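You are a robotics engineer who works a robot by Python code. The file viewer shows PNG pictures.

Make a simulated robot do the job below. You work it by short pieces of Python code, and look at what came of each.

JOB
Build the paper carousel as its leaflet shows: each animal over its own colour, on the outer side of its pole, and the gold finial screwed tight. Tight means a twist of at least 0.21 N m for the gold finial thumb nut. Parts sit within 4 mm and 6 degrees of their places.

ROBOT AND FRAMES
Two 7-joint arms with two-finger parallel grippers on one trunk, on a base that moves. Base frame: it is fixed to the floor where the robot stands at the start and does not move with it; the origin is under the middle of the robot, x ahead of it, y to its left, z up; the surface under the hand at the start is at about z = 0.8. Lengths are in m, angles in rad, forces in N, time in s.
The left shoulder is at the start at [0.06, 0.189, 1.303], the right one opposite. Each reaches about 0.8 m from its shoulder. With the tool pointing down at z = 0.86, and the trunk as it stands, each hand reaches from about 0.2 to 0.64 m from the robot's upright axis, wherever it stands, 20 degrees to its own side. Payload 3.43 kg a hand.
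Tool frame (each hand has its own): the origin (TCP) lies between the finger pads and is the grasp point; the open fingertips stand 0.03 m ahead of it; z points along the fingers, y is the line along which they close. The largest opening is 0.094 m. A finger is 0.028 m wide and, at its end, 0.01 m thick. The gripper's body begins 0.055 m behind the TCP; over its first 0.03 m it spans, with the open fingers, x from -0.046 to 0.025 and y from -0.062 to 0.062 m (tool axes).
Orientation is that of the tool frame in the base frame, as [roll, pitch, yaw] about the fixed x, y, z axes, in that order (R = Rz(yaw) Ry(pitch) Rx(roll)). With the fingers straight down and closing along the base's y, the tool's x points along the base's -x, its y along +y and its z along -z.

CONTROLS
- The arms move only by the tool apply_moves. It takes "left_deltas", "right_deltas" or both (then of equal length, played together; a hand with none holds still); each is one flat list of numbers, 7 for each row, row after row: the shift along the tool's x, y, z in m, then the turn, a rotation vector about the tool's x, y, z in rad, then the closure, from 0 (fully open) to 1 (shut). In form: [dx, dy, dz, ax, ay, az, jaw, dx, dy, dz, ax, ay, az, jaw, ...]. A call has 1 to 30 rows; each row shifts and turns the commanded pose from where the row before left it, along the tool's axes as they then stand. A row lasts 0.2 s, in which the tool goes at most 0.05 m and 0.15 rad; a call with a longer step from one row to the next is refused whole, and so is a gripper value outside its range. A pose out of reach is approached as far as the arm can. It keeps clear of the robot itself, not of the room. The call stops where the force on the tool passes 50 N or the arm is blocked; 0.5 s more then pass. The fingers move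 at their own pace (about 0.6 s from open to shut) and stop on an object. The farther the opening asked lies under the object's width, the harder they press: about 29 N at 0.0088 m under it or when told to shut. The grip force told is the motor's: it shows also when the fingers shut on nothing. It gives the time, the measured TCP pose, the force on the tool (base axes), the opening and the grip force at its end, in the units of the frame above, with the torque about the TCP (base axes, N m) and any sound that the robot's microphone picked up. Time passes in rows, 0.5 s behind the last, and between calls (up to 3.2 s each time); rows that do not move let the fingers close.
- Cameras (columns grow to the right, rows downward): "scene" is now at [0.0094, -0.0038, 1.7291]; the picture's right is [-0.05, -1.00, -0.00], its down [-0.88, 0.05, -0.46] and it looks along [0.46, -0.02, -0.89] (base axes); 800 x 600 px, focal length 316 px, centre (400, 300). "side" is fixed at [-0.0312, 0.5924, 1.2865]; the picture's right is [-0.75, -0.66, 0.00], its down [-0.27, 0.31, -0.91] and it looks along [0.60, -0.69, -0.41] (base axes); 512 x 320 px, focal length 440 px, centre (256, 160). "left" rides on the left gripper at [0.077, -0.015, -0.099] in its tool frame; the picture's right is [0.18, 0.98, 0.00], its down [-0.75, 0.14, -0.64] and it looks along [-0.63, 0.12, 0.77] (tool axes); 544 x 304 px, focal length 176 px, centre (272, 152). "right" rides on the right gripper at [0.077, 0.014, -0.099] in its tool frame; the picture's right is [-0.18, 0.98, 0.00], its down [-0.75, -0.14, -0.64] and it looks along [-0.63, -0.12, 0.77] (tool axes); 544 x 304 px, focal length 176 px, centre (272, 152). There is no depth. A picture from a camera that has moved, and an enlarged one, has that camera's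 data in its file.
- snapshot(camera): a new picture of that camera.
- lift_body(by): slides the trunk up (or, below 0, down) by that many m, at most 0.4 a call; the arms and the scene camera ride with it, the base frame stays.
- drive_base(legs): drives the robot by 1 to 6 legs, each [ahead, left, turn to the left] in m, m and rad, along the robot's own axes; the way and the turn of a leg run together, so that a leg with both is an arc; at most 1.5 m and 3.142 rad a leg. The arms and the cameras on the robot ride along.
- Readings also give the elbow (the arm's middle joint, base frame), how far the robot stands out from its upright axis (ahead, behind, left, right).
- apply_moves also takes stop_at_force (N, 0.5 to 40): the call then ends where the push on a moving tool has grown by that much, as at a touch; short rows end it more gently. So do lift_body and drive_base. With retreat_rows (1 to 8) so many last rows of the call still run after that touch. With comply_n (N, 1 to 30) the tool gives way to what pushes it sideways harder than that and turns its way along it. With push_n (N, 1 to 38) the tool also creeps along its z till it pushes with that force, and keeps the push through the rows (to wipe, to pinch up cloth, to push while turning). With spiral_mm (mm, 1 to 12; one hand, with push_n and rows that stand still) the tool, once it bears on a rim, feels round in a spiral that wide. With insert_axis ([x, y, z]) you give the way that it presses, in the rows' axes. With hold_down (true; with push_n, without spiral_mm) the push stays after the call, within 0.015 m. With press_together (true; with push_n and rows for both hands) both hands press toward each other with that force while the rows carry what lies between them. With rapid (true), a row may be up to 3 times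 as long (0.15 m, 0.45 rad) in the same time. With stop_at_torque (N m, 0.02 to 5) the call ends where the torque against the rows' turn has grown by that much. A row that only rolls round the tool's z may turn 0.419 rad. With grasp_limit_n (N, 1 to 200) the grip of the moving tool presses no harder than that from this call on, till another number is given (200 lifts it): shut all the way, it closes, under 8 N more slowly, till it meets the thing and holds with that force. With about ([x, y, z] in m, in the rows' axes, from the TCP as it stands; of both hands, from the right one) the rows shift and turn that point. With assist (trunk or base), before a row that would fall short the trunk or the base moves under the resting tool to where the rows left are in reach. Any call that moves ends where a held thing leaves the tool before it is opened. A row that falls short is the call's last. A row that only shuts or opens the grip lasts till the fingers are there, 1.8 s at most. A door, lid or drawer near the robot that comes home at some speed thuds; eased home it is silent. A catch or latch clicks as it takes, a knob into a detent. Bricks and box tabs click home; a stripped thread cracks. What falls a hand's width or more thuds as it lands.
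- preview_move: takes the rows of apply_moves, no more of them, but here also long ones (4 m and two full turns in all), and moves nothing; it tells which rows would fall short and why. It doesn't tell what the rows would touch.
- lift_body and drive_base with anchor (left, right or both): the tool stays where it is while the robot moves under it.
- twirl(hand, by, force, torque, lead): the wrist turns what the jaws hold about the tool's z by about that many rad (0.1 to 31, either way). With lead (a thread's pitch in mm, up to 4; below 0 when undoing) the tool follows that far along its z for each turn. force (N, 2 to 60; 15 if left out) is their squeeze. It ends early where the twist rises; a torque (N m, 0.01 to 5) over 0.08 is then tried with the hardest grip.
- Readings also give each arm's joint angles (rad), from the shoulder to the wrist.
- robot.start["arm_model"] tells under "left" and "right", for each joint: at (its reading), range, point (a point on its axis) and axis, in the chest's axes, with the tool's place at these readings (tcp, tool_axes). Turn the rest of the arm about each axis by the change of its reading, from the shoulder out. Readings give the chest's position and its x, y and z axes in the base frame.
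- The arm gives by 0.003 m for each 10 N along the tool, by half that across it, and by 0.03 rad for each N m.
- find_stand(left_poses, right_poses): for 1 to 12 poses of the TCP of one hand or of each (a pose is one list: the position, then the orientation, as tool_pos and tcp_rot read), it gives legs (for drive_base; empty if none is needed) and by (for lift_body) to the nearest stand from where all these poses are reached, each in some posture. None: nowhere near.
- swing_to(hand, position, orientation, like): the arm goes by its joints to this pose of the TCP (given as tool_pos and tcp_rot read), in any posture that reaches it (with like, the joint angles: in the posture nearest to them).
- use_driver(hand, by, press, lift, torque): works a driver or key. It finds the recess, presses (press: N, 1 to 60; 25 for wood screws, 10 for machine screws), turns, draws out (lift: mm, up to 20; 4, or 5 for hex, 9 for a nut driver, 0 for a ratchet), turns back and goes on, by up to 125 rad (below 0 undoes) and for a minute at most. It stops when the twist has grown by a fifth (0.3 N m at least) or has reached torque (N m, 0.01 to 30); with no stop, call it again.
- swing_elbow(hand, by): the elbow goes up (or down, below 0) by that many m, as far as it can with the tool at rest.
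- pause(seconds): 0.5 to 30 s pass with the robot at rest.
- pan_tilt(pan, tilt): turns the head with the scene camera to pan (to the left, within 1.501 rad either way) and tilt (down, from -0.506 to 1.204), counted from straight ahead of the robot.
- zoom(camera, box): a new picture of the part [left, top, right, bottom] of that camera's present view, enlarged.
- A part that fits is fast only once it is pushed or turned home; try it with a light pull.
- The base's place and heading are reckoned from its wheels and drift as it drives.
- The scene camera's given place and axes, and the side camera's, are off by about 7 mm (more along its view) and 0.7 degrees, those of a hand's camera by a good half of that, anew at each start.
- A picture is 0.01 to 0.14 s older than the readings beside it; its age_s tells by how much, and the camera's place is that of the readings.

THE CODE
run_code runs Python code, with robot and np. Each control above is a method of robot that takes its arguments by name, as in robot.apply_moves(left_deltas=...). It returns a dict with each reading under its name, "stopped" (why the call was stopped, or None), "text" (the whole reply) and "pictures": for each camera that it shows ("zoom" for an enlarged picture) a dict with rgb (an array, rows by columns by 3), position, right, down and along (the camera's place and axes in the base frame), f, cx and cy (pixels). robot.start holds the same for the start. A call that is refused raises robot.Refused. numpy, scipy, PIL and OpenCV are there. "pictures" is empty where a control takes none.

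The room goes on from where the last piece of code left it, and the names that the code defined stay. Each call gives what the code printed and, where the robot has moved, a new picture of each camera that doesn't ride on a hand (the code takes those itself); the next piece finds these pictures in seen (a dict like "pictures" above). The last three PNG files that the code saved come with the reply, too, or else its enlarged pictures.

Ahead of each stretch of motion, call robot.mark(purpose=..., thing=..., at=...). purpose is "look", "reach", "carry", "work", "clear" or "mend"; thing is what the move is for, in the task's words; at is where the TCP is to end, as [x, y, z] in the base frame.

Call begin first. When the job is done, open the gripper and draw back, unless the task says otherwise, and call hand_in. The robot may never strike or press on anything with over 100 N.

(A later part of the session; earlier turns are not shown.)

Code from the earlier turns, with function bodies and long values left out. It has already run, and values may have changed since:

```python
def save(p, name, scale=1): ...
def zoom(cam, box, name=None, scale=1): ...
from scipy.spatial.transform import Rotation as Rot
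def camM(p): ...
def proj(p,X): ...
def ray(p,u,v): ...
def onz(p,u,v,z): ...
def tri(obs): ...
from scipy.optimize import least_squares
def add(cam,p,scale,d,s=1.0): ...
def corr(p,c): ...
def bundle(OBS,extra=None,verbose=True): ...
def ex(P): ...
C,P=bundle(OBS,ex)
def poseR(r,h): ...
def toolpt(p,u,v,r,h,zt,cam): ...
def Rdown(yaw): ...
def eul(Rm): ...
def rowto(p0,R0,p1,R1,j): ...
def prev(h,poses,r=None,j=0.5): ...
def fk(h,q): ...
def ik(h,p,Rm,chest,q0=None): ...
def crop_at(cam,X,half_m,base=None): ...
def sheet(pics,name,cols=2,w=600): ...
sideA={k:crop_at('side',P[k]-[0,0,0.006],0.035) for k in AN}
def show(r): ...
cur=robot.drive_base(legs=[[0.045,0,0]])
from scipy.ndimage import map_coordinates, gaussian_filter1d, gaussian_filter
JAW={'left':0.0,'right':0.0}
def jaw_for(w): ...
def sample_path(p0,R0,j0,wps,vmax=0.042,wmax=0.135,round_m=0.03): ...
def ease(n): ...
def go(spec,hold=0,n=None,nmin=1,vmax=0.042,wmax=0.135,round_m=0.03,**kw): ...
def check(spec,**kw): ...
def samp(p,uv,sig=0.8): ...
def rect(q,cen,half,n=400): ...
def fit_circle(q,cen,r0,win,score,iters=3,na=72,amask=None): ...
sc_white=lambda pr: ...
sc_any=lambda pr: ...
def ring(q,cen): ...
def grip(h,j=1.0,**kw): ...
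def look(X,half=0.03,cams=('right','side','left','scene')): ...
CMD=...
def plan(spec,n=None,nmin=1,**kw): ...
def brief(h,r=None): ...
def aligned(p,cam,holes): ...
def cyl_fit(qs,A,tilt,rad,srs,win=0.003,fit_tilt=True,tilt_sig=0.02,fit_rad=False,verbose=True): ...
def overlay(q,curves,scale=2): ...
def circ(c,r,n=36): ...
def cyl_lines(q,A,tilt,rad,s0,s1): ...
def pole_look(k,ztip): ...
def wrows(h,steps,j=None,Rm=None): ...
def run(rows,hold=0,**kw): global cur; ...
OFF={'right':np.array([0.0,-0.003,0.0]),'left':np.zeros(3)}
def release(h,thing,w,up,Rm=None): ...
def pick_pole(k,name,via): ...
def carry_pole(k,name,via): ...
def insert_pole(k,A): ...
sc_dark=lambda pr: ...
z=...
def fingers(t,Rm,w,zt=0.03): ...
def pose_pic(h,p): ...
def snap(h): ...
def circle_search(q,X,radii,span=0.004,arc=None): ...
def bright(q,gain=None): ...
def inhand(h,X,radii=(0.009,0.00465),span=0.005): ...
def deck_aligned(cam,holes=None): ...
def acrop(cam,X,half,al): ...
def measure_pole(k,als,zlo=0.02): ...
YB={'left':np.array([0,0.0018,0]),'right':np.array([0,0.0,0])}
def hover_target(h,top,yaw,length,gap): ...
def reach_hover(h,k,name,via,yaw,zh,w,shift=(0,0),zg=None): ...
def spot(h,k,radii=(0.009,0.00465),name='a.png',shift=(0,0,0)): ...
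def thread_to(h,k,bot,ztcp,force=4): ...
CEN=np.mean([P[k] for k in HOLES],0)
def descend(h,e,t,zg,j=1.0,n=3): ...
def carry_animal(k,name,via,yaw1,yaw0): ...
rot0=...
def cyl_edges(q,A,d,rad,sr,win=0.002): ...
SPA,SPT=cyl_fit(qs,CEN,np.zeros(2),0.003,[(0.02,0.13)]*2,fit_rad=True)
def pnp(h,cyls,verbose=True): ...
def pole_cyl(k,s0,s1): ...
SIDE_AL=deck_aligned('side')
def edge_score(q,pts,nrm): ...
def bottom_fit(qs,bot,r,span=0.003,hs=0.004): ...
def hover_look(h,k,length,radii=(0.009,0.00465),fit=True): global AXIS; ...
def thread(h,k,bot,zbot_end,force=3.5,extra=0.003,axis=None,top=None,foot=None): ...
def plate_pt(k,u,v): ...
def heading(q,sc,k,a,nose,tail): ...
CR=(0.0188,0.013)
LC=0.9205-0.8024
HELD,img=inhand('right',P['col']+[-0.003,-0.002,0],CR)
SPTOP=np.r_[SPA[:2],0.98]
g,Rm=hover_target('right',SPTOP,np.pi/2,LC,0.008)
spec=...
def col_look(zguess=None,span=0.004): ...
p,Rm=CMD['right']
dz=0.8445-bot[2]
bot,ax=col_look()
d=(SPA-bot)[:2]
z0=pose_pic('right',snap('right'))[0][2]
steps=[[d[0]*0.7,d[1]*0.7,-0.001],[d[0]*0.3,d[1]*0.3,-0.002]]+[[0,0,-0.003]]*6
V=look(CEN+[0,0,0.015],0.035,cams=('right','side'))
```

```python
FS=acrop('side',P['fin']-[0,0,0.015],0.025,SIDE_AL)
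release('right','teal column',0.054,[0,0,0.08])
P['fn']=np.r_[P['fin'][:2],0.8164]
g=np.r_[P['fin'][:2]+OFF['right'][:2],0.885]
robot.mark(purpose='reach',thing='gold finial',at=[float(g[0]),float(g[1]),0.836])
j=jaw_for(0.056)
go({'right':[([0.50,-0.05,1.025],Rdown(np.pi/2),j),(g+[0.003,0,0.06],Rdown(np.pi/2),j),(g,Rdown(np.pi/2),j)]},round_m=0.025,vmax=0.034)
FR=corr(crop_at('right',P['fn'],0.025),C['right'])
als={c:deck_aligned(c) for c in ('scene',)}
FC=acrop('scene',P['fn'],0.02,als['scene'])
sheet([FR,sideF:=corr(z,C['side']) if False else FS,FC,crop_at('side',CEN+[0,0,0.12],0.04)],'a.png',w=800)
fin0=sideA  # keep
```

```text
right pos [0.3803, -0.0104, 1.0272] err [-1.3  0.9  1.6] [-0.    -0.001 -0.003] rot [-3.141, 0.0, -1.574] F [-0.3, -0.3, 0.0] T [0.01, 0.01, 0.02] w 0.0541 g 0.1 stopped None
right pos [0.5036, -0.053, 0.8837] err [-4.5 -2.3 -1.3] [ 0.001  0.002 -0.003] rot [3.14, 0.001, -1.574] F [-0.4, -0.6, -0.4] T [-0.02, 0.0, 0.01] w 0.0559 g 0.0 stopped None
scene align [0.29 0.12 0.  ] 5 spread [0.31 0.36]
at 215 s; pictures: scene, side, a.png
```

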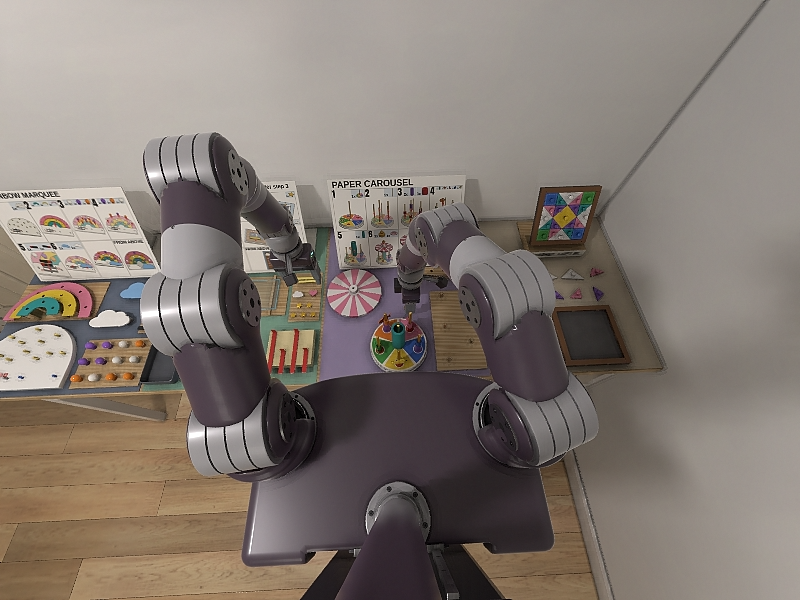

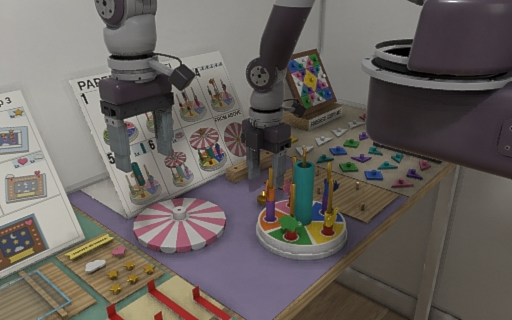

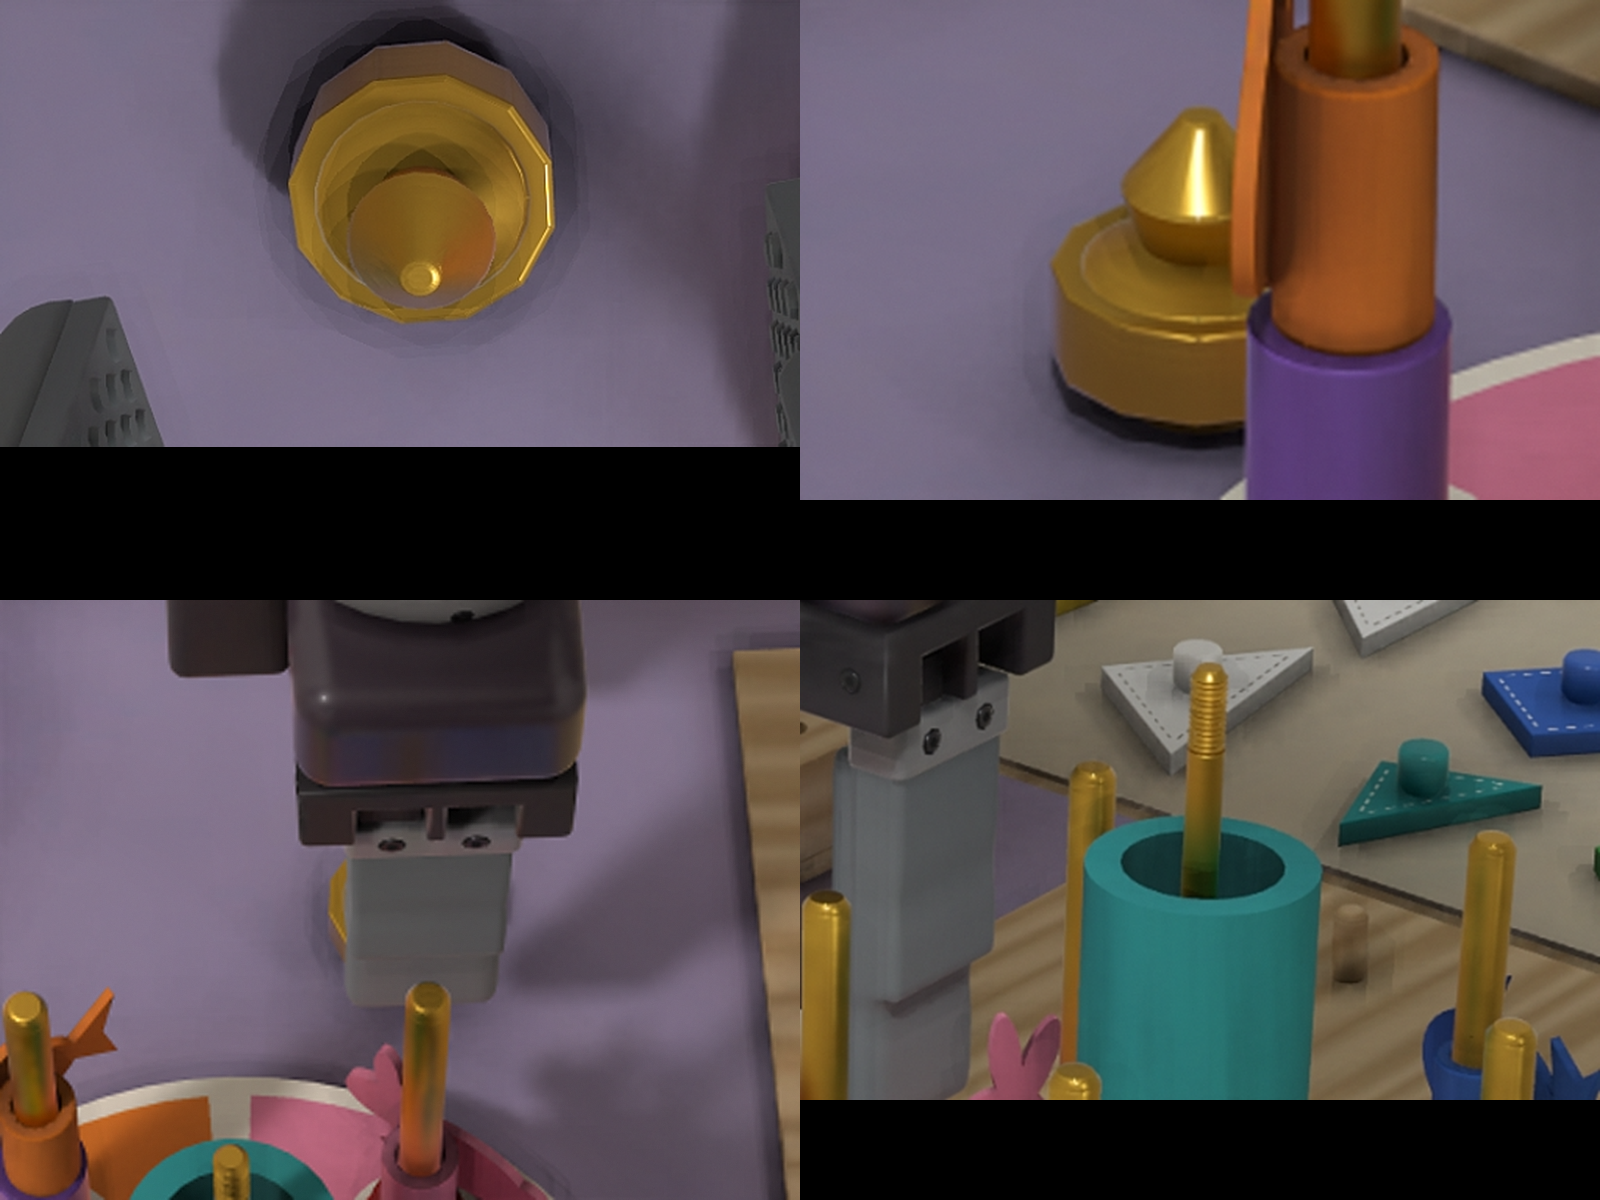

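```python
vs=[(446,76),(511,105),(549,165),(553,230),(521,283),(466,315),(403,322),(342,298),(300,248),(289,184),(318,121),(376,83)]
s=544/800
for zt in (0.815,0.8164,0.818):
    W=np.array([onz(FR,u*s,v*s,zt) for u,v in vs]); c_=W.mean(0); r_=np.linalg.norm(W-c_,axis=1); a_=np.arctan2(*(W-c_)[:,1::-1].T)
    ph=np.angle(np.exp(12j*a_).mean())/12; print(zt,np.round(c_,4),np.round(r_.mean()*1000,2),'vertex phase deg',round(np.degrees(ph),1))
print('tip',onz(FR,420*s,277*s,0.8332))
def zat(q,u,v,xy):
    d=ray(q,u,v); o=q['position']; k=((np.array(xy)-o[:2])@d[:2])/(d[:2]@d[:2]); return (o+d*k)[2]
v_=(FS['position']-P['fin'])[:2]; v_/=np.linalg.norm(v_); s2=512/800
print('front top',zat(FS,398*s2,335*s2,P['fin'][:2]+0.015*v_),'front bottom',zat(FS,398*s2,425*s2,P['fin'][:2]+0.015*v_),'tip',zat(FS,400*s2,113*s2,P['fin'][:2]),'cone rim',zat(FS,398*s2,222*s2,P['fin'][:2]+0.0075*v_))
print(np.round(proj(FS,P['fin'])/s2))
print(pose_pic('right',snap('right'))[0])
```

```text
0.815 [ 0.5073 -0.0489  0.815 ] 14.9 vertex phase deg 9.0
0.8164 [ 0.5072 -0.0496  0.8164] 14.78 vertex phase deg 9.0
0.818 [ 0.507  -0.0503  0.818 ] 14.64 vertex phase deg 9.0
tip [ 0.50723671 -0.04964918  0.8332    ]
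front top 0.8171690748989722 front bottom 0.8069415715776702 tip 0.8339121285703353 cone rim 0.8257205879022432
[[404. 120.]]
[ 0.50468968 -0.05320534  0.8853984 ]
at 215 s; pictures: none, as the robot has not moved
```

```python
YB['right']=np.array([-0.0019,0.0017,0])
t,Rm=pose_pic('right',snap('right')); fc=np.array([0.5072,-0.0496,0.8164]); e=(fc-Rm@YB['right']-t)[:2]; print(e)
p,_=CMD['right']; Rn=Rdown(np.radians(84)); j=jaw_for(0.046); dz=0.836-t[2]
rows=plan({'right':[(p+np.r_[e*0.85,dz*0.35],Rn,j),(p+np.r_[e*0.85,dz],Rn,j)]},n=5,round_m=0.005)['right']
run({'right':rows}); brief('right')
def fin_look():
    p_=crop_at('right',P['fn'],0.022); q=corr(p_,C['right']); t,Rm=pose_pic('right',p_)
    c,s=circle_search(q,np.r_[fc[:2],0.8257],(0.0075,),0.004); print('cone rim centre in tool',np.round(Rm.T@(c-t)*1000,1),round(s,2))
    return q,c,t,Rm
q,c,t,Rm=fin_look()
sheet([overlay(q,[(circ(c,0.0075),(0,255,0)),(circ(c-[0,0,0.0093],0.0148),(0,255,0))]),acrop('side',P['fn'],0.03,SIDE_AL)],'a.png',w=800)
```

```text
[0.00420421 0.0016999 ]
right pos [0.5101, -0.0502, 0.8359] err [-1.6 -0.9  0.3] [-0.002  0.007  0.004] rot [3.135, -0.003, -1.672] F [0.8, 0.1, -0.6] T [0.01, 0.0, 0.01] w 0.0457 g 0.0 stopped None
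cone rim centre in tool [-0.6  3.6 10.6] 0.56
at 216 s; pictures: scene, side, a.png
```

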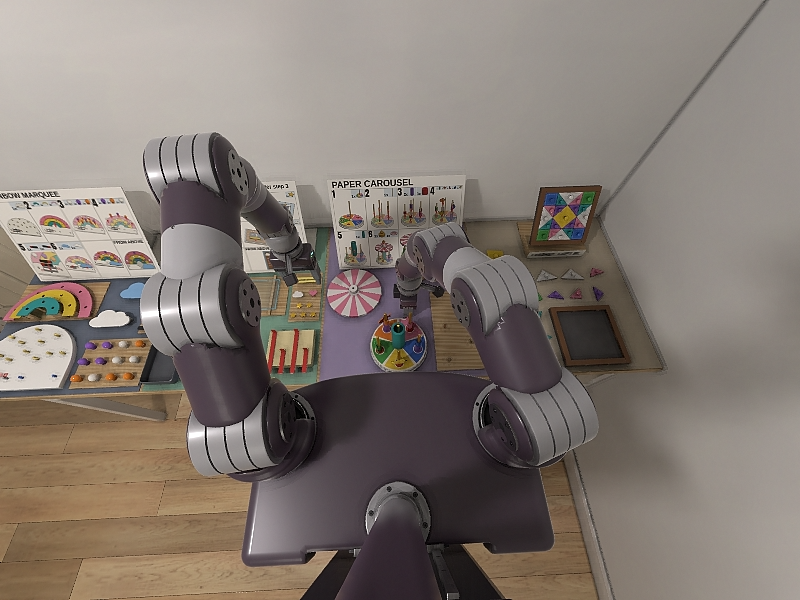

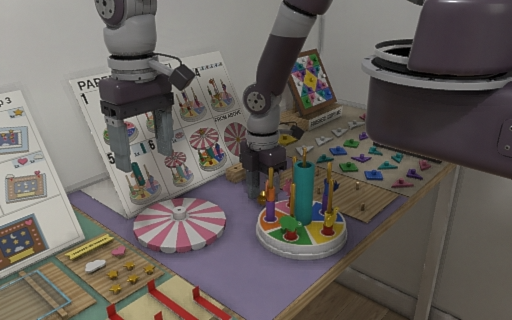

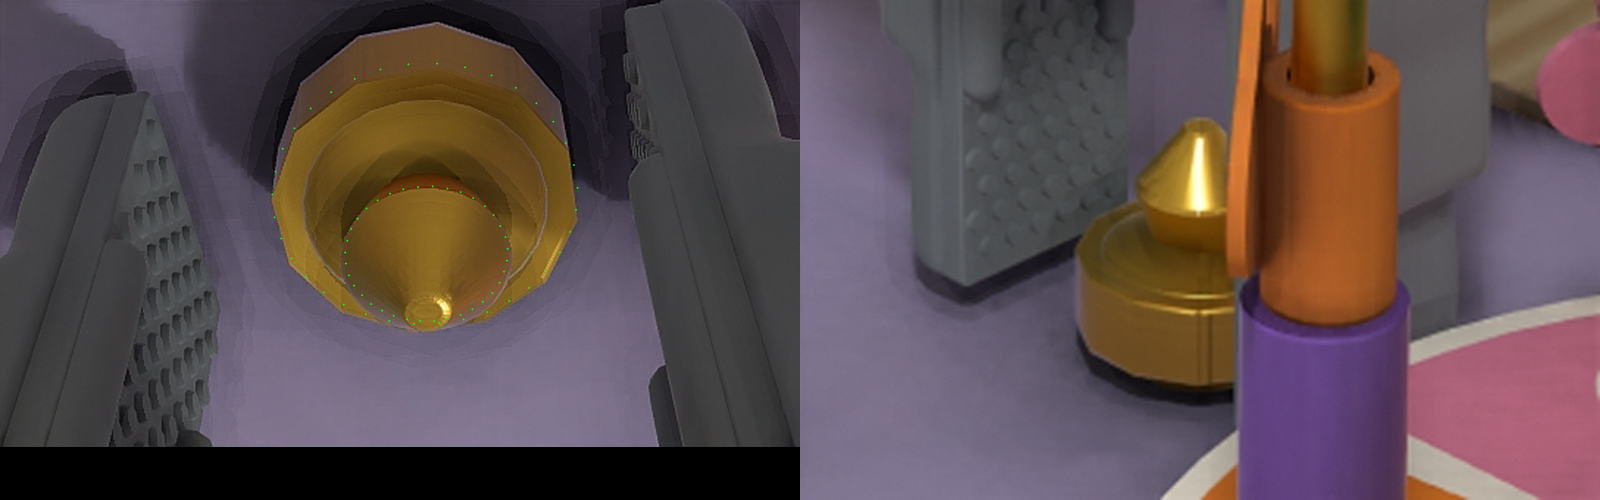

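```python
vs=[(438,77),(516,100),(566,153),(577,221),(546,282),(288,262),(273,198),(298,133),(360,92)]
W=np.array([onz(q,u*s,v*s,0.8164) for u,v in vs])
r=least_squares(lambda x:np.linalg.norm(W[:,:2]-x[:2],axis=1)-x[2],[*W[:,:2].mean(0),0.015]); c12=np.r_[r.x[:2],0.8164]
print(r.x,np.round(r.fun*1000,2),'in tool',np.round(Rm.T@(c12-t)*1000,1),'tip',np.round(Rm.T@(onz(q,428*s,312*s,0.8332)-t)*1000,1))
# finger tip corners as seen by the hand camera, to find the pads' middle along tool x
def tool_on_y(u,v,y):
    o=Rm.T@(q['position']-t); d=Rm.T@ray(q,u*s,v*s); return np.round((o+d*(y-o[1])/d[1])*1000,1)
w=cur['right_gripper_width']/2
print('pad corners',tool_on_y(149,92,-w+0.0017),tool_on_y(219,302,-w+0.0017))
qs_=acrop('side',P['fn'],0.03,SIDE_AL); s2=512/800
tP=t+[0.0024,0.003,0]
for x in (-0.0125,0.0125):
    print(x,np.round(proj(qs_,tP+Rm@[x,-w,0.03])/s2))
```

```text
[ 0.50742498 -0.04821823  0.01487367] [-0.05  0.05  0.06  0.07 -0.1  -0.05  0.06  0.19 -0.23] in tool [-1.9  3.4 19.9] tip [-1.4  3.5  3.1]
pad corners [ 12.7 -21.2  26.3] [-13.3 -21.2  26.8]
-0.0125 [[178. 286.]]
0.0125 [[327. 217.]]
at 216 s; pictures: 979_zoom.png
```

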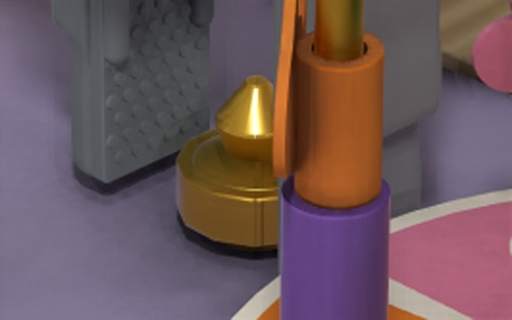

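```python
grip('right')
assert 0.025<cur['right_gripper_width']<0.031
FIN_PIC=corr(crop_at('right',P['fn'],0.022),C['right']); FIN_T=pose_pic('right',FIN_PIC if False else snap('right'))
p,Rr=CMD['right']; g=np.r_[P['can'][:2]+OFF['left'][:2],0.889]; j=jaw_for(0.050)
spec={'right':[(np.r_[p[:2],0.93],Rr,1.0),([0.49,-0.14,1.01],Rdown(np.radians(100)),1.0),([0.44,-0.22,1.03],Rdown(np.radians(150)),1.0)],
      'left':[(g+[0,0.01,0.10],Rdown(0),j),(g+[0,0,0.04],Rdown(0),j),(g,Rdown(0),j)]}
check(spec,round_m=0.025,vmax=0.03)
robot.mark(purpose='reach',thing='canopy',at=[float(g[0]),float(g[1]),0.858])
go(spec,round_m=0.025,vmax=0.03)
q=corr(crop_at('left',P['can'],0.03),C['left'])
print(fit_circle(q,P['can']+[-0.001,-0.001,0],0.0035,0.002,sc_dark)); print(fit_circle(q,P['can']+[-0.001,-0.001,0],0.012,0.002,sc_any))
HR=(0.012,0.0034)
e,t=spot('left','can',HR)
sheet([bright(FIN_PIC),crop_at('side',P['can']-[0,0,0.015],0.06),crop_at('scene',P['can']-[0,0,0.02],0.1)],'b.png',cols=2,w=800)
```

```text
right pos [0.5106, -0.0506, 0.8351] err [-1.1 -1.3 -0.5] [-0.004 -0.001 -0.   ] rot [-3.14, -0.004, -1.676] F [0.19, -0.11, 0.06] T [0.02, 0.01, 0.0] w 0.0275 g 29.2 stopped None
15 rows: every row is in reach
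right pos [0.4388, -0.222, 1.0272] err [-1.2 -2.  -2.8] [-0.003  0.003 -0.003] rot [3.138, 0.001, -0.527] F [0.2, 0.1, -0.3] T [0.0, 0.04, 0.02] w 0.0275 g 29.4 stopped None
left pos [0.5753, 0.1258, 0.8877] err [-0.8 -1.1 -1.3] [-0.002  0.001  0.003] rot [-3.14, -0.001, -3.139] F [-1.2, 0.6, -0.5] T [0.0, -0.02, 0.0] w 0.0499 g 0.0 stopped None
(array([0.57630046, 0.13016397, 0.8392754 ]), np.float64(0.0036267702031591888), np.float64(1.0))
(array([0.57613192, 0.1301972 , 0.8392754 ]), np.float64(0.013001138022875499), np.float64(0.9305555555555556))
seen [0.5764 0.13   0.8393] 1.03 tcp [0.5755 0.1274 0.887 ] to go mm [0.9 0.7]
at 221 s; pictures: scene, side, a.png, b.png
```

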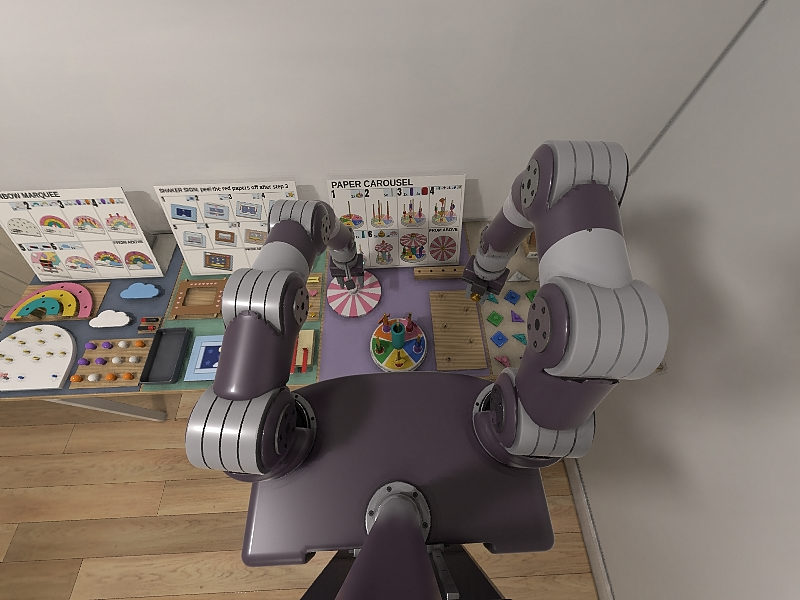

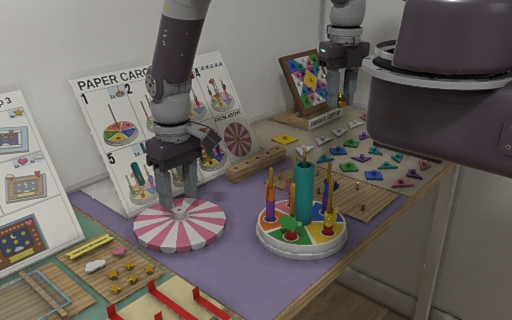

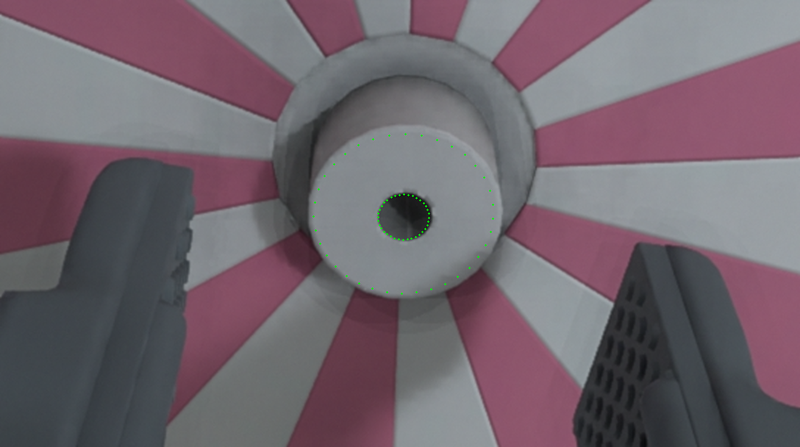

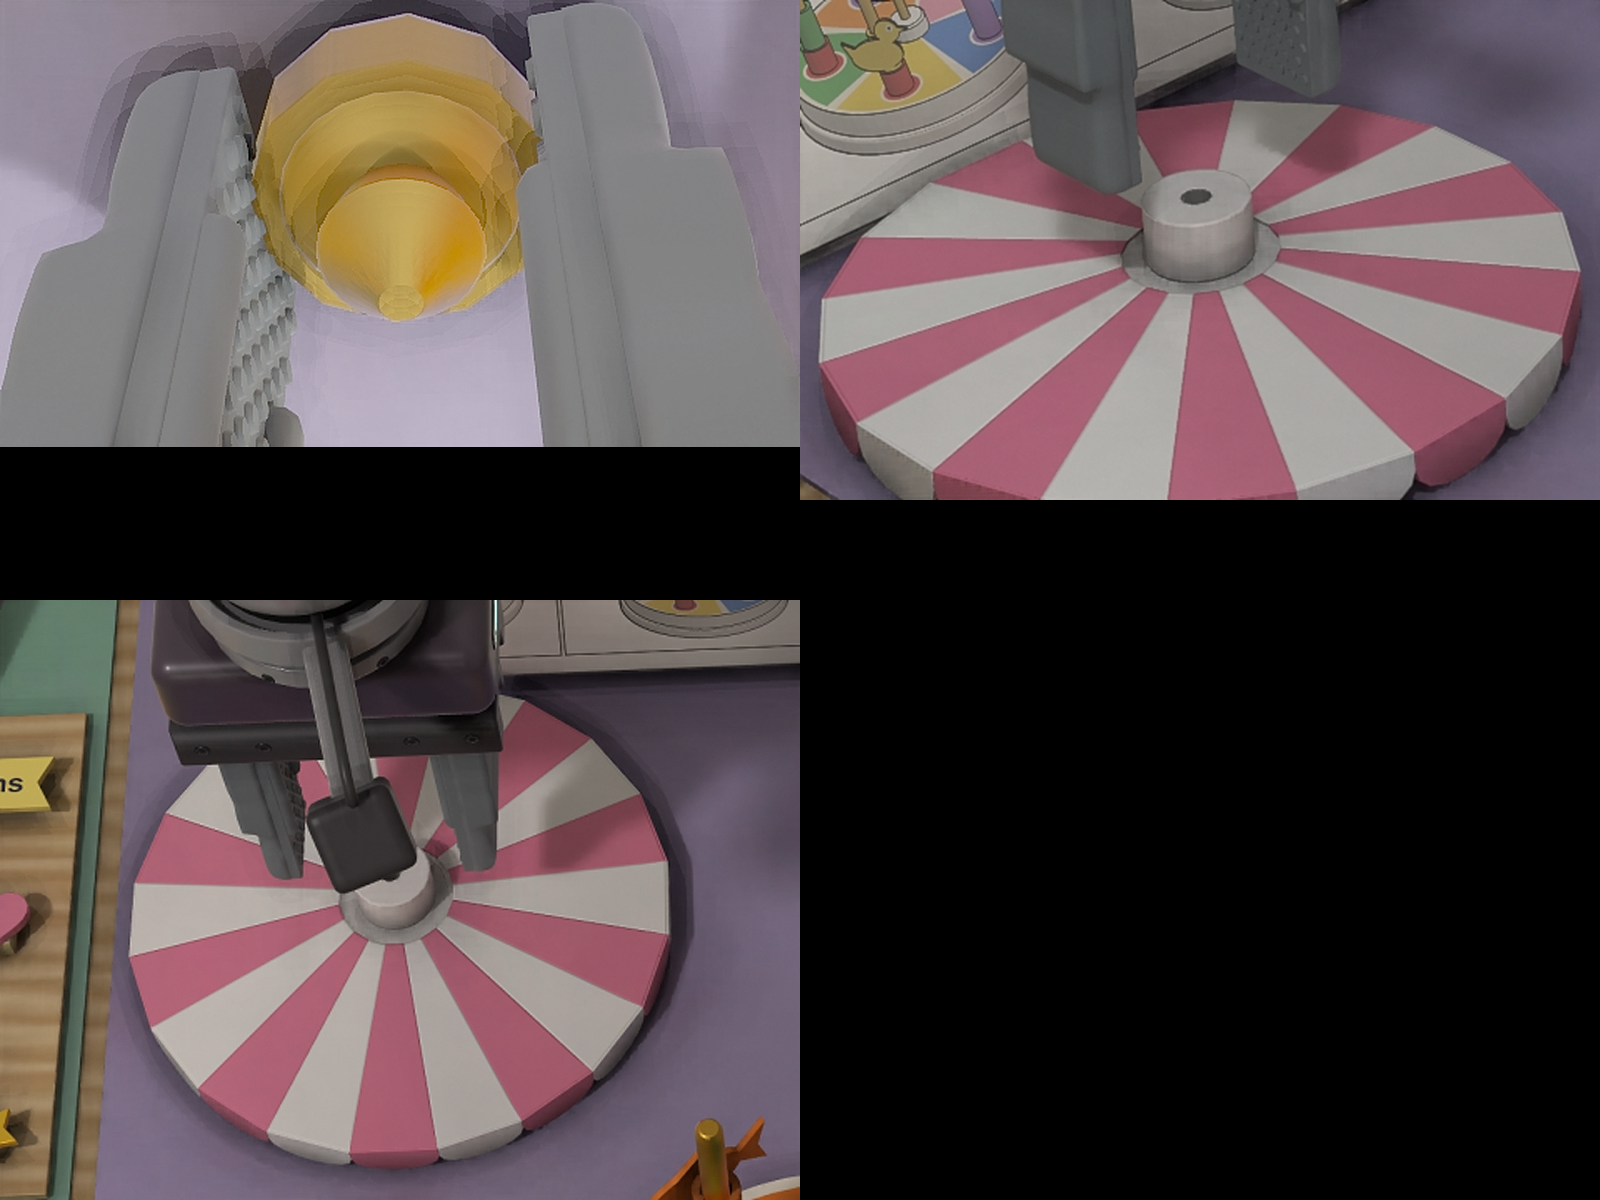

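```python
def can_pts(x,shape,r):
    # x: cx,cy,cz(hub top),phase,tx,ty ; shape: dz_apex, slope, R
    a=x[3]+np.arange(20)*np.pi/10; r=np.atleast_1d(r)
    loc=np.stack([np.cos(a)[:,None]*r,np.sin(a)[:,None]*r,np.broadcast_to(shape[0]-shape[1]*r,(20,len(r)))],-1)
    Q=Rot.from_rotvec([-x[5],x[4],0]).as_matrix(); return loc@Q.T+x[:3]
def can_fit(qs,x,shape,fit_shape=False,wins=(0.004,0.002,0.001,0.001)):
    x=np.array(x,float); shape=np.array(shape,float); rr=np.linspace(0.026,0.078,14); x0=x.copy()
    for win in wins:
        E=[]; pts=can_pts(x,shape,rr); a=x[3]+np.arange(20)*np.pi/10; tang=np.c_[-np.sin(a),np.cos(a),0*a]; off=np.linspace(-win,win,41)
        rim=can_pts(x,shape,shape[2])[:,0]
        for ci,q in enumerate(qs):
            S_=pts[:,:,None,:]+tang[:,None,None,:]*off[None,None,:,None]
            uv=proj(q,S_.reshape(-1,3)).reshape(20,len(rr),41,2); im=samp(q,uv)
            pk=(im[...,0]-im[...,1])/(im.sum(-1)+30); g=np.nan_to_num(np.diff(pk,axis=2))
            sgn=np.where(np.arange(20)%2==0,1,-1)[:,None,None]; g=gaussian_filter1d(g*sgn,1,axis=2); k=g.argmax(2)
            con=np.nan_to_num((pk[:,:,-4:].mean(2)-pk[:,:,:4].mean(2))*sgn[:,:,0]); br=np.nan_to_num(im.sum(-1).min(2))
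            for i in range(20):
                for j in range(len(rr)):
                    if con[i,j]>0.08 and 1<k[i,j]<38 and br[i,j]>120: E.append((ci,0,i,(uv[i,j,k[i,j]]+uv[i,j,k[i,j]+1])/2))
            # rim edges on the far side of this camera
            for i in range(20):
                A_,B_=rim[i],rim[(i+1)%20]; n_=((A_+B_)/2-x[:3]); n_[2]=0; n_/=np.linalg.norm(n_)
                if n_@(q['position']-(A_+B_)/2)>-0.02: continue
                for f_ in (0.25,0.5,0.75):
                    uv2=proj(q,A_+(B_-A_)*f_+off[:,None]*n_); g2=gaussian_filter1d(np.nan_to_num(np.linalg.norm(np.diff(samp(q,uv2),axis=0),axis=1)),1); kk=g2.argmax()
                    if 1<kk<38 and g2[kk]>1.5*np.median(g2)+0.3: E.append((ci,1,i,(uv2[kk]+uv2[kk+1])/2))
        O=np.array([qs[e[0]]['position'] for e in E]); D_=np.array([ray(qs[e[0]],*e[3]) for e in E]); I=np.array([e[2] for e in E]); TY=np.array([e[1] for e in E]); CI=np.array([e[0] for e in E])
        def f(y):
            sh=y[6:9] if fit_shape else shape; ln=can_pts(y[:6],sh,np.array([0.02,sh[2]]))
            A_=np.where(TY[:,None]==0,ln[I,0],ln[I,1]); B_=np.where(TY[:,None]==0,ln[I,1],ln[(I+1)%20,1])
            n_=np.cross(B_-A_,D_); n_/=np.linalg.norm(n_,axis=1)[:,None]; r=((O-A_)*n_).sum(1)
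            ex_=[(y[2]-x0[2])*10,y[4]*1,y[5]*1] if fit_shape else list((y[6:9]-shape))
            return np.r_[r,ex_]
        s_=least_squares(f,np.r_[x,shape],loss='cauchy',f_scale=0.0002,x_scale=0.001); x=s_.x[:6]
        if fit_shape: shape=s_.x[6:9]
    r=s_.fun[:len(E)]; print('edges',[int((CI==i).sum()) for i in range(len(qs))],'median res mm',[round(float(np.median(np.abs(r[CI==i])))*1000,2) for i in range(len(qs))])
    return x,shape
def can_views(X):
    al=deck_aligned('scene')
    if al[1] is None: al=(al[0],np.array([0.00025,0.00018,0]))
    return [acrop('side',X-[0,0,0.02],0.062,SIDE_AL),acrop('scene',X-[0,0,0.02],0.10,al)]
def can_show(qs,x,shape,extra=[]):
    sheet([overlay(q,[(can_pts(x,shape,np.linspace(0.02,shape[2],14)).reshape(-1,3),(0,255,0)),(circ(x[:3],0.013),(0,0,255))]+extra) for q in qs],'a.png',w=900)
HR=(0.013,0.0036)
qs=can_views(P['can'])
xc,SHAPE=can_fit(qs,np.r_[P['can'],np.radians(171),0,0],[-0.010,0.17,0.085],fit_shape=True)
print(np.round(xc,4),np.degrees(xc[3]),np.round(SHAPE,4)); can_show(qs,xc,SHAPE)
```

```text
scene align [0.28 0.19 0.  ] 5 spread [0.31 0.34]
edges [262, 237] median res mm [0.2, 0.11]
[ 0.5766  0.1304  0.8393  2.9845 -0.      0.    ] 170.99661399532746 [-0.0118  0.133   0.0906]
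at 221 s; pictures: a.png
```

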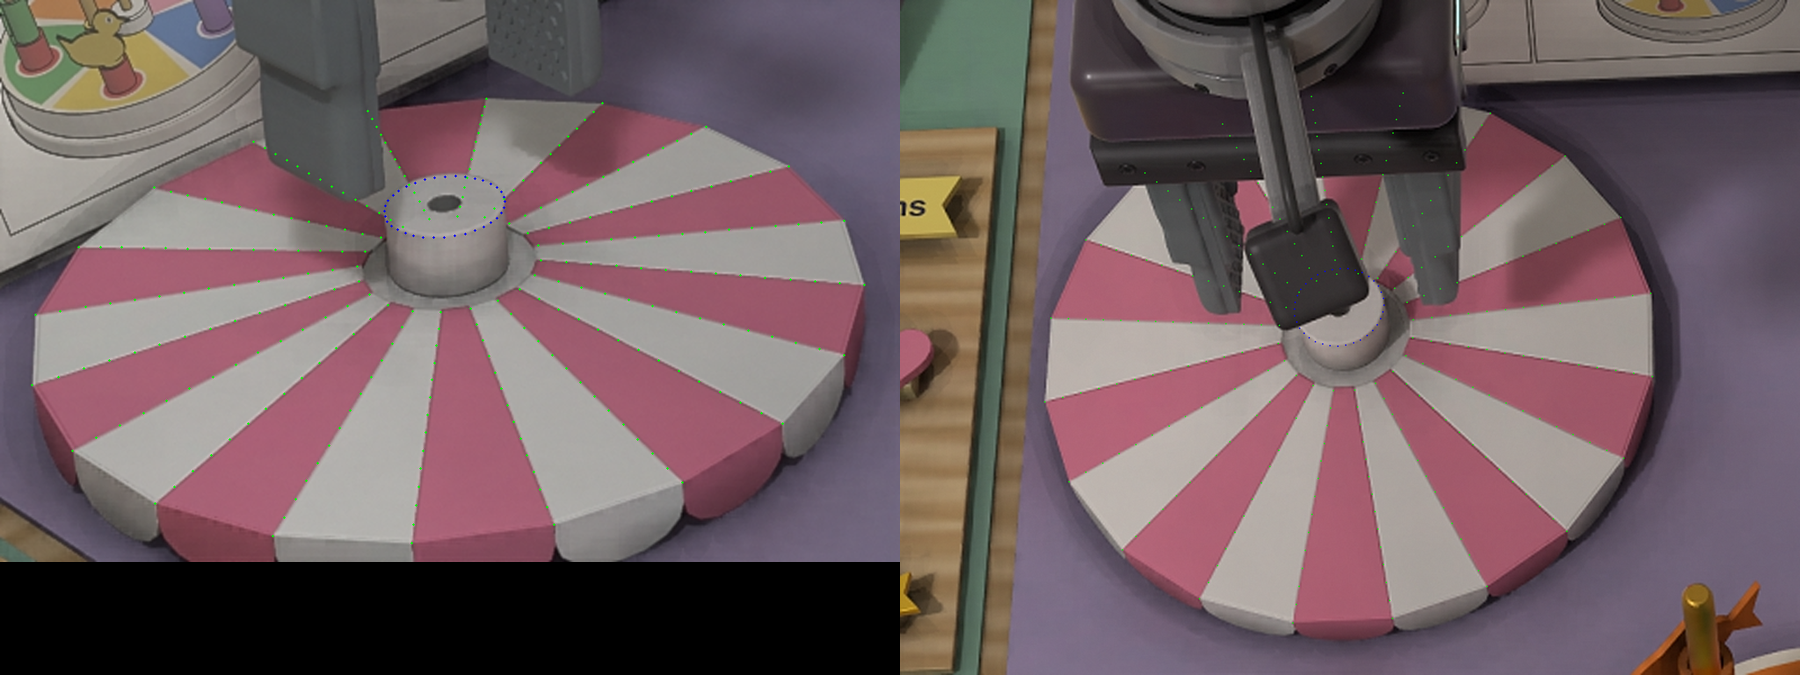

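```python
P['can']=np.array([0.5768,0.1303,0.8400]); SHAPE[0]-=0.0007
descend('left',e,t,0.8588,1.0,n=4)
assert 0.021<cur['left_gripper_width']<0.028
HELD,img=inhand('left',P['can'],HR); sheet([img],'b.png',cols=1,w=600)
g,Rm=hover_target('left',SPTOP,rot0,0.038,0.002); p,_=CMD['left']; print(g)
spec={'left':[([p[0],p[1],0.97],Rdown(0),1.0),([0.555,0.115,g[2]+0.014],Rm,1.0),(g+[0,0,0.014],Rm,1.0),(g,Rm,1.0)]}
check(spec,round_m=0.025,vmax=0.03)
robot.mark(purpose='carry',thing='canopy',at=[float(g[0]),float(g[1]),0.988])
go(spec,round_m=0.025,vmax=0.03)
def can_look():
    t,Rm=pose_pic('left',snap('left')); X=t+Rm@(HELD['tool']-YB['left'])-OFF['left']
    qs=can_views(X); x,_=can_fit(qs,np.r_[X,np.radians(171)+rot0,0,0],SHAPE)
    print('hub top - spindle tip mm',np.round((x[:3]-SPTOP)*1000,2),'from readings',np.round((X-SPTOP)*1000,2),'phase',round(np.degrees(x[3]),1),'tilt',np.round(x[4:],4))
    can_show(qs,x,SHAPE,[(circ(SPTOP,0.002,12),(255,0,0))]); return x
xc=can_look()
```

```text
left pos [0.5771, 0.1268, 0.8597] err [ 0.1 -0.8 -1.1] [0.001 0.003 0.004] rot [3.141, -0.003, -3.138] F [-0.02, -0.03, 0.2] T [-0.03, -0.02, 0.0] w 0.0249 g 29.3 stopped None
top centre [0.5758 0.1282 0.84  ] score 1.153 in tool [ 0.8  1.6 18.9]
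[ 0.38282489 -0.01273605  1.03891952]
16 rows: every row is in reach
left pos [0.3849, -0.0143, 1.0385] err [ 2.1 -1.6 -0.4] [-0.003  0.002  0.001] rot [-3.139, -0.002, 3.127] F [0.1, 0.8, -0.9] T [-0.01, 0.01, 0.01] w 0.0249 g 28.7 stopped None
scene align [ 0.06 -0.03  0.  ] 1 spread [0. 0.]
edges [150, 187] median res mm [0.18, 0.13]
hub top - spindle tip mm [ 1.62 -1.2  38.74] from readings [ 2.18 -1.28 38.94] phase 170.1 tilt [0.0002 0.0013]
at 227 s; pictures: scene, side, b.png, a.png
```

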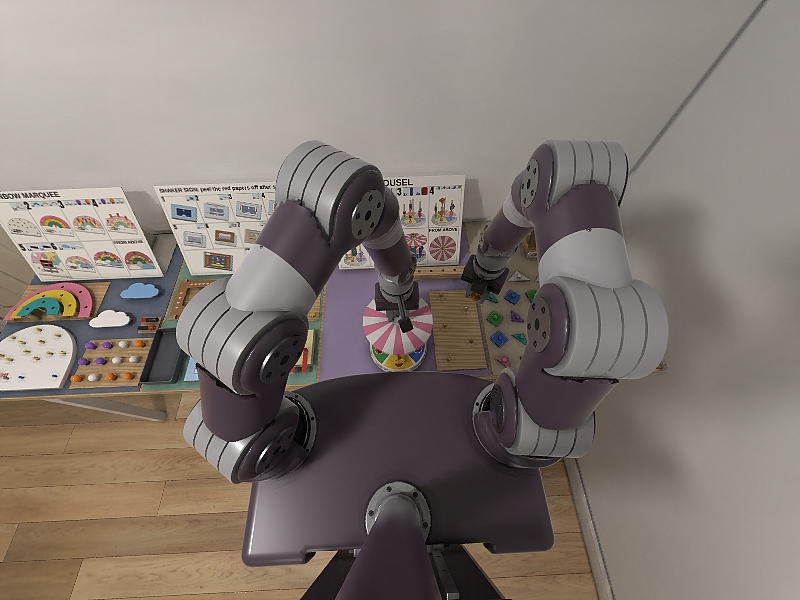

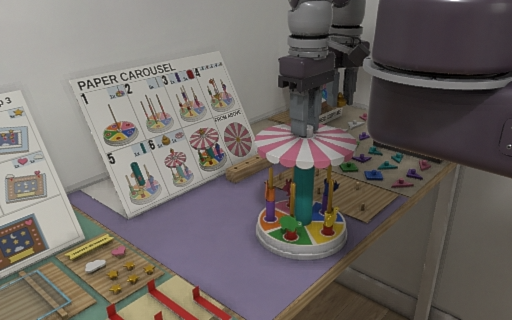

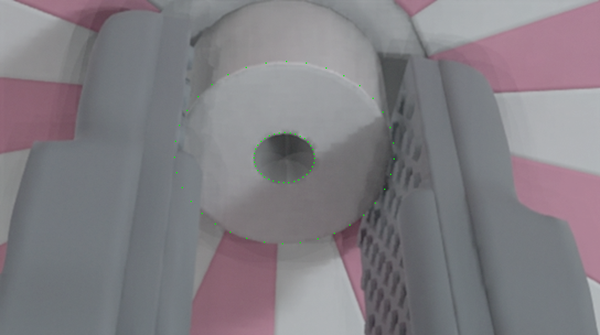

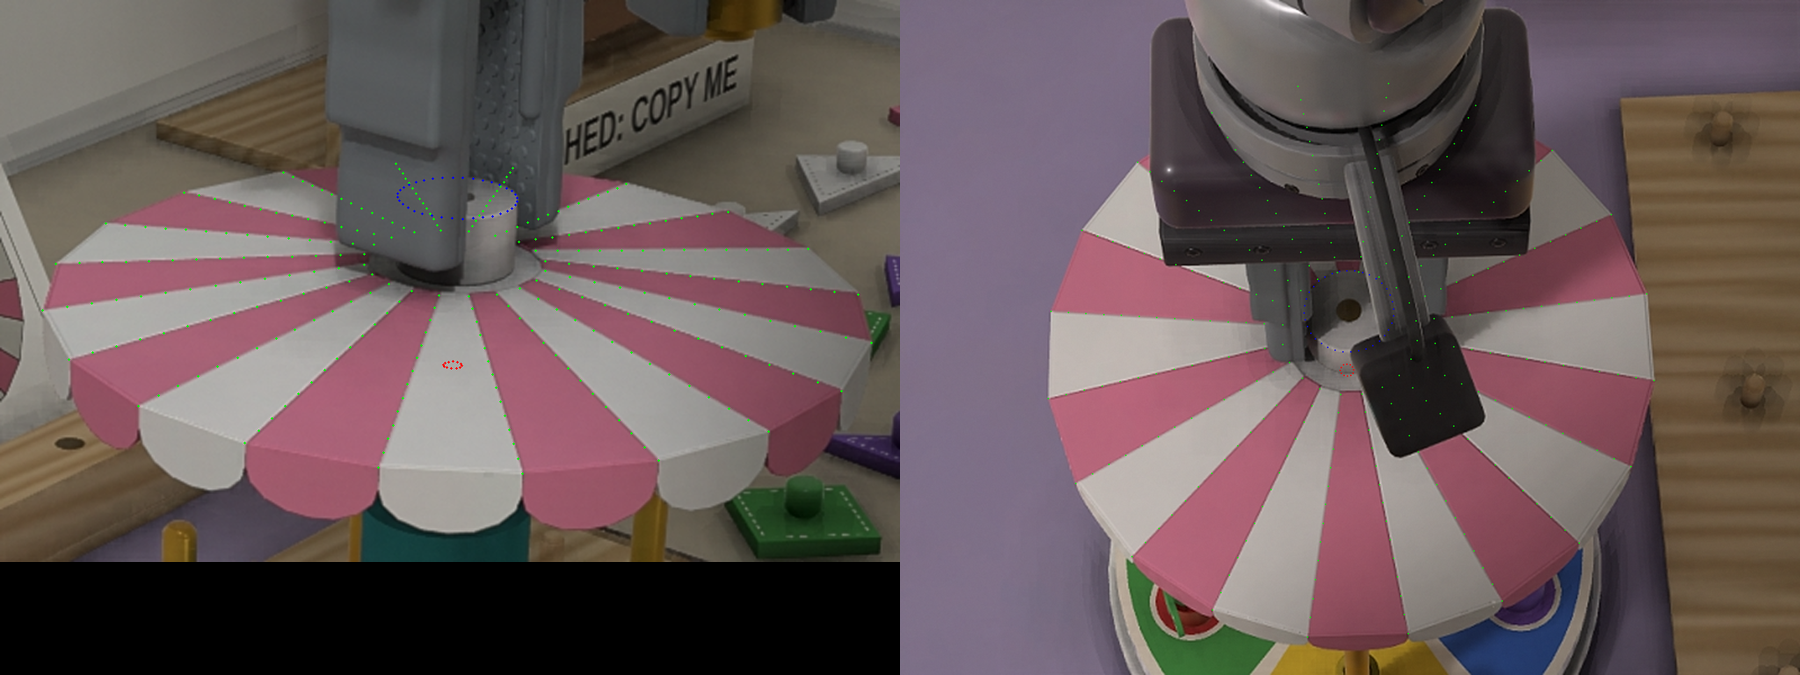

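```python
d=(SPTOP-xc[:3])[:2]
run({'left':wrows('left',[[d[0]*0.6,d[1]*0.6,-0.003],[d[0]*0.4,d[1]*0.4,-0.004],[0,0,-0.004]])},stop_at_force=3); brief('left')
xc=can_look()
```

```text
left pos [0.3829, -0.0105, 1.0265] err [ 1.7  1.  -1.4] [-0.003  0.002  0.001] rot [-3.139, -0.002, 3.127] F [0.5, 0.1, -0.4] T [-0.01, -0.02, -0.02] w 0.0249 g 29.1 stopped None
scene align [ 0.02 -0.04  0.  ] 1 spread [0. 0.]
edges [159, 184] median res mm [0.15, 0.13]
hub top - spindle tip mm [-0.25  1.27 27.95] from readings [-0.66  1.69 28.44] phase 170.1 tilt [0.0012 0.0022]
at 228 s; pictures: scene, side, a.png
```

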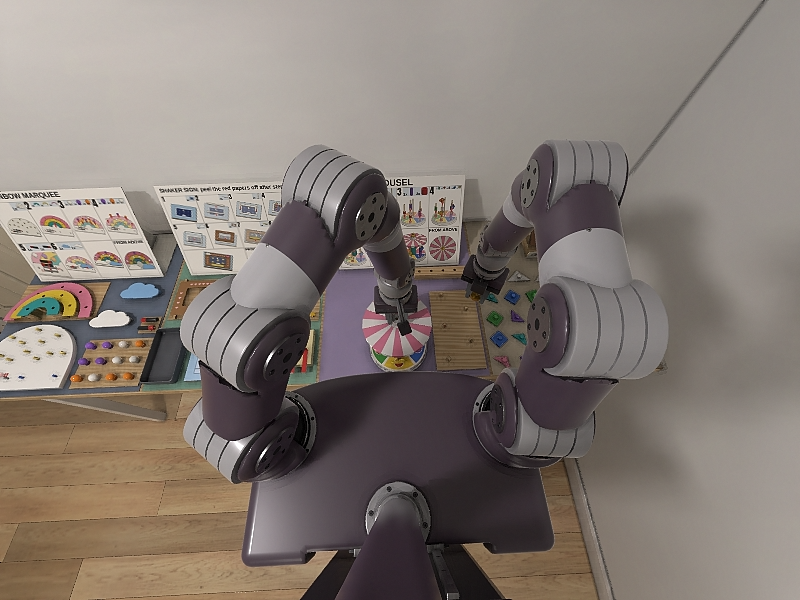

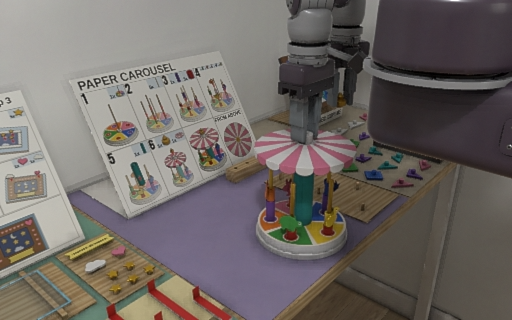

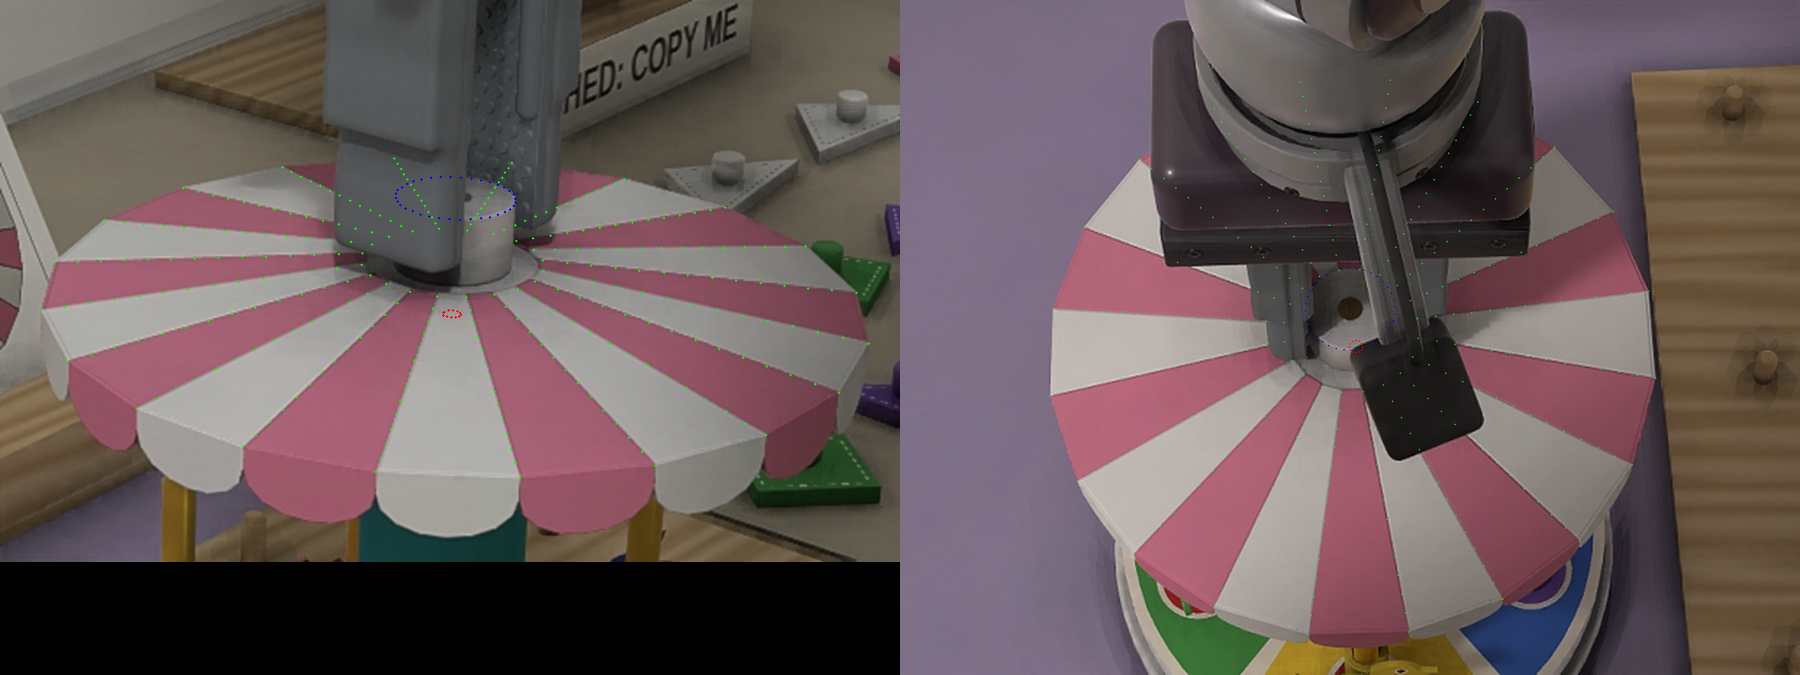

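```python
d=(SPTOP-xc[:3])[:2]
run({'left':wrows('left',[[d[0],d[1]*0.85,-0.002],[0,0,-0.002]]+[[0,0,-0.004]]*12)},stop_at_force=4); brief('left')
xc=can_look()
save(crop_at('left',xc[:3],0.025),'b.png',2)
```

```text
left pos [0.383, -0.0118, 1.0056] err [1.5 0.8 0. ] [-0.003  0.002  0.001] rot [-3.139, -0.002, 3.127] F [1.1, -0.4, -0.4] T [-0.01, -0.05, 0.02] w 0.0249 g 28.9 stopped stopped in row 9 (left hand): the force on the tool changed by as much as was asked; the commanded pose now lies on the row's line, as far along as the tool got
   + stopped in row 9 (left hand) : the force on the tool changed by as much as was asked; the commanded pose now lies on the row's line, as far along as the tool got
scene align [ 0.1  -0.04  0.  ] 1 spread [0. 0.]
edges [163, 181] median res mm [0.16, 0.12]
hub top - spindle tip mm [-0.32  0.6   6.19] from readings [-1.24  0.48  6.63] phase 170.0 tilt [0.0012 0.0024]
at 230 s; pictures: scene, side, a.png, b.png
```

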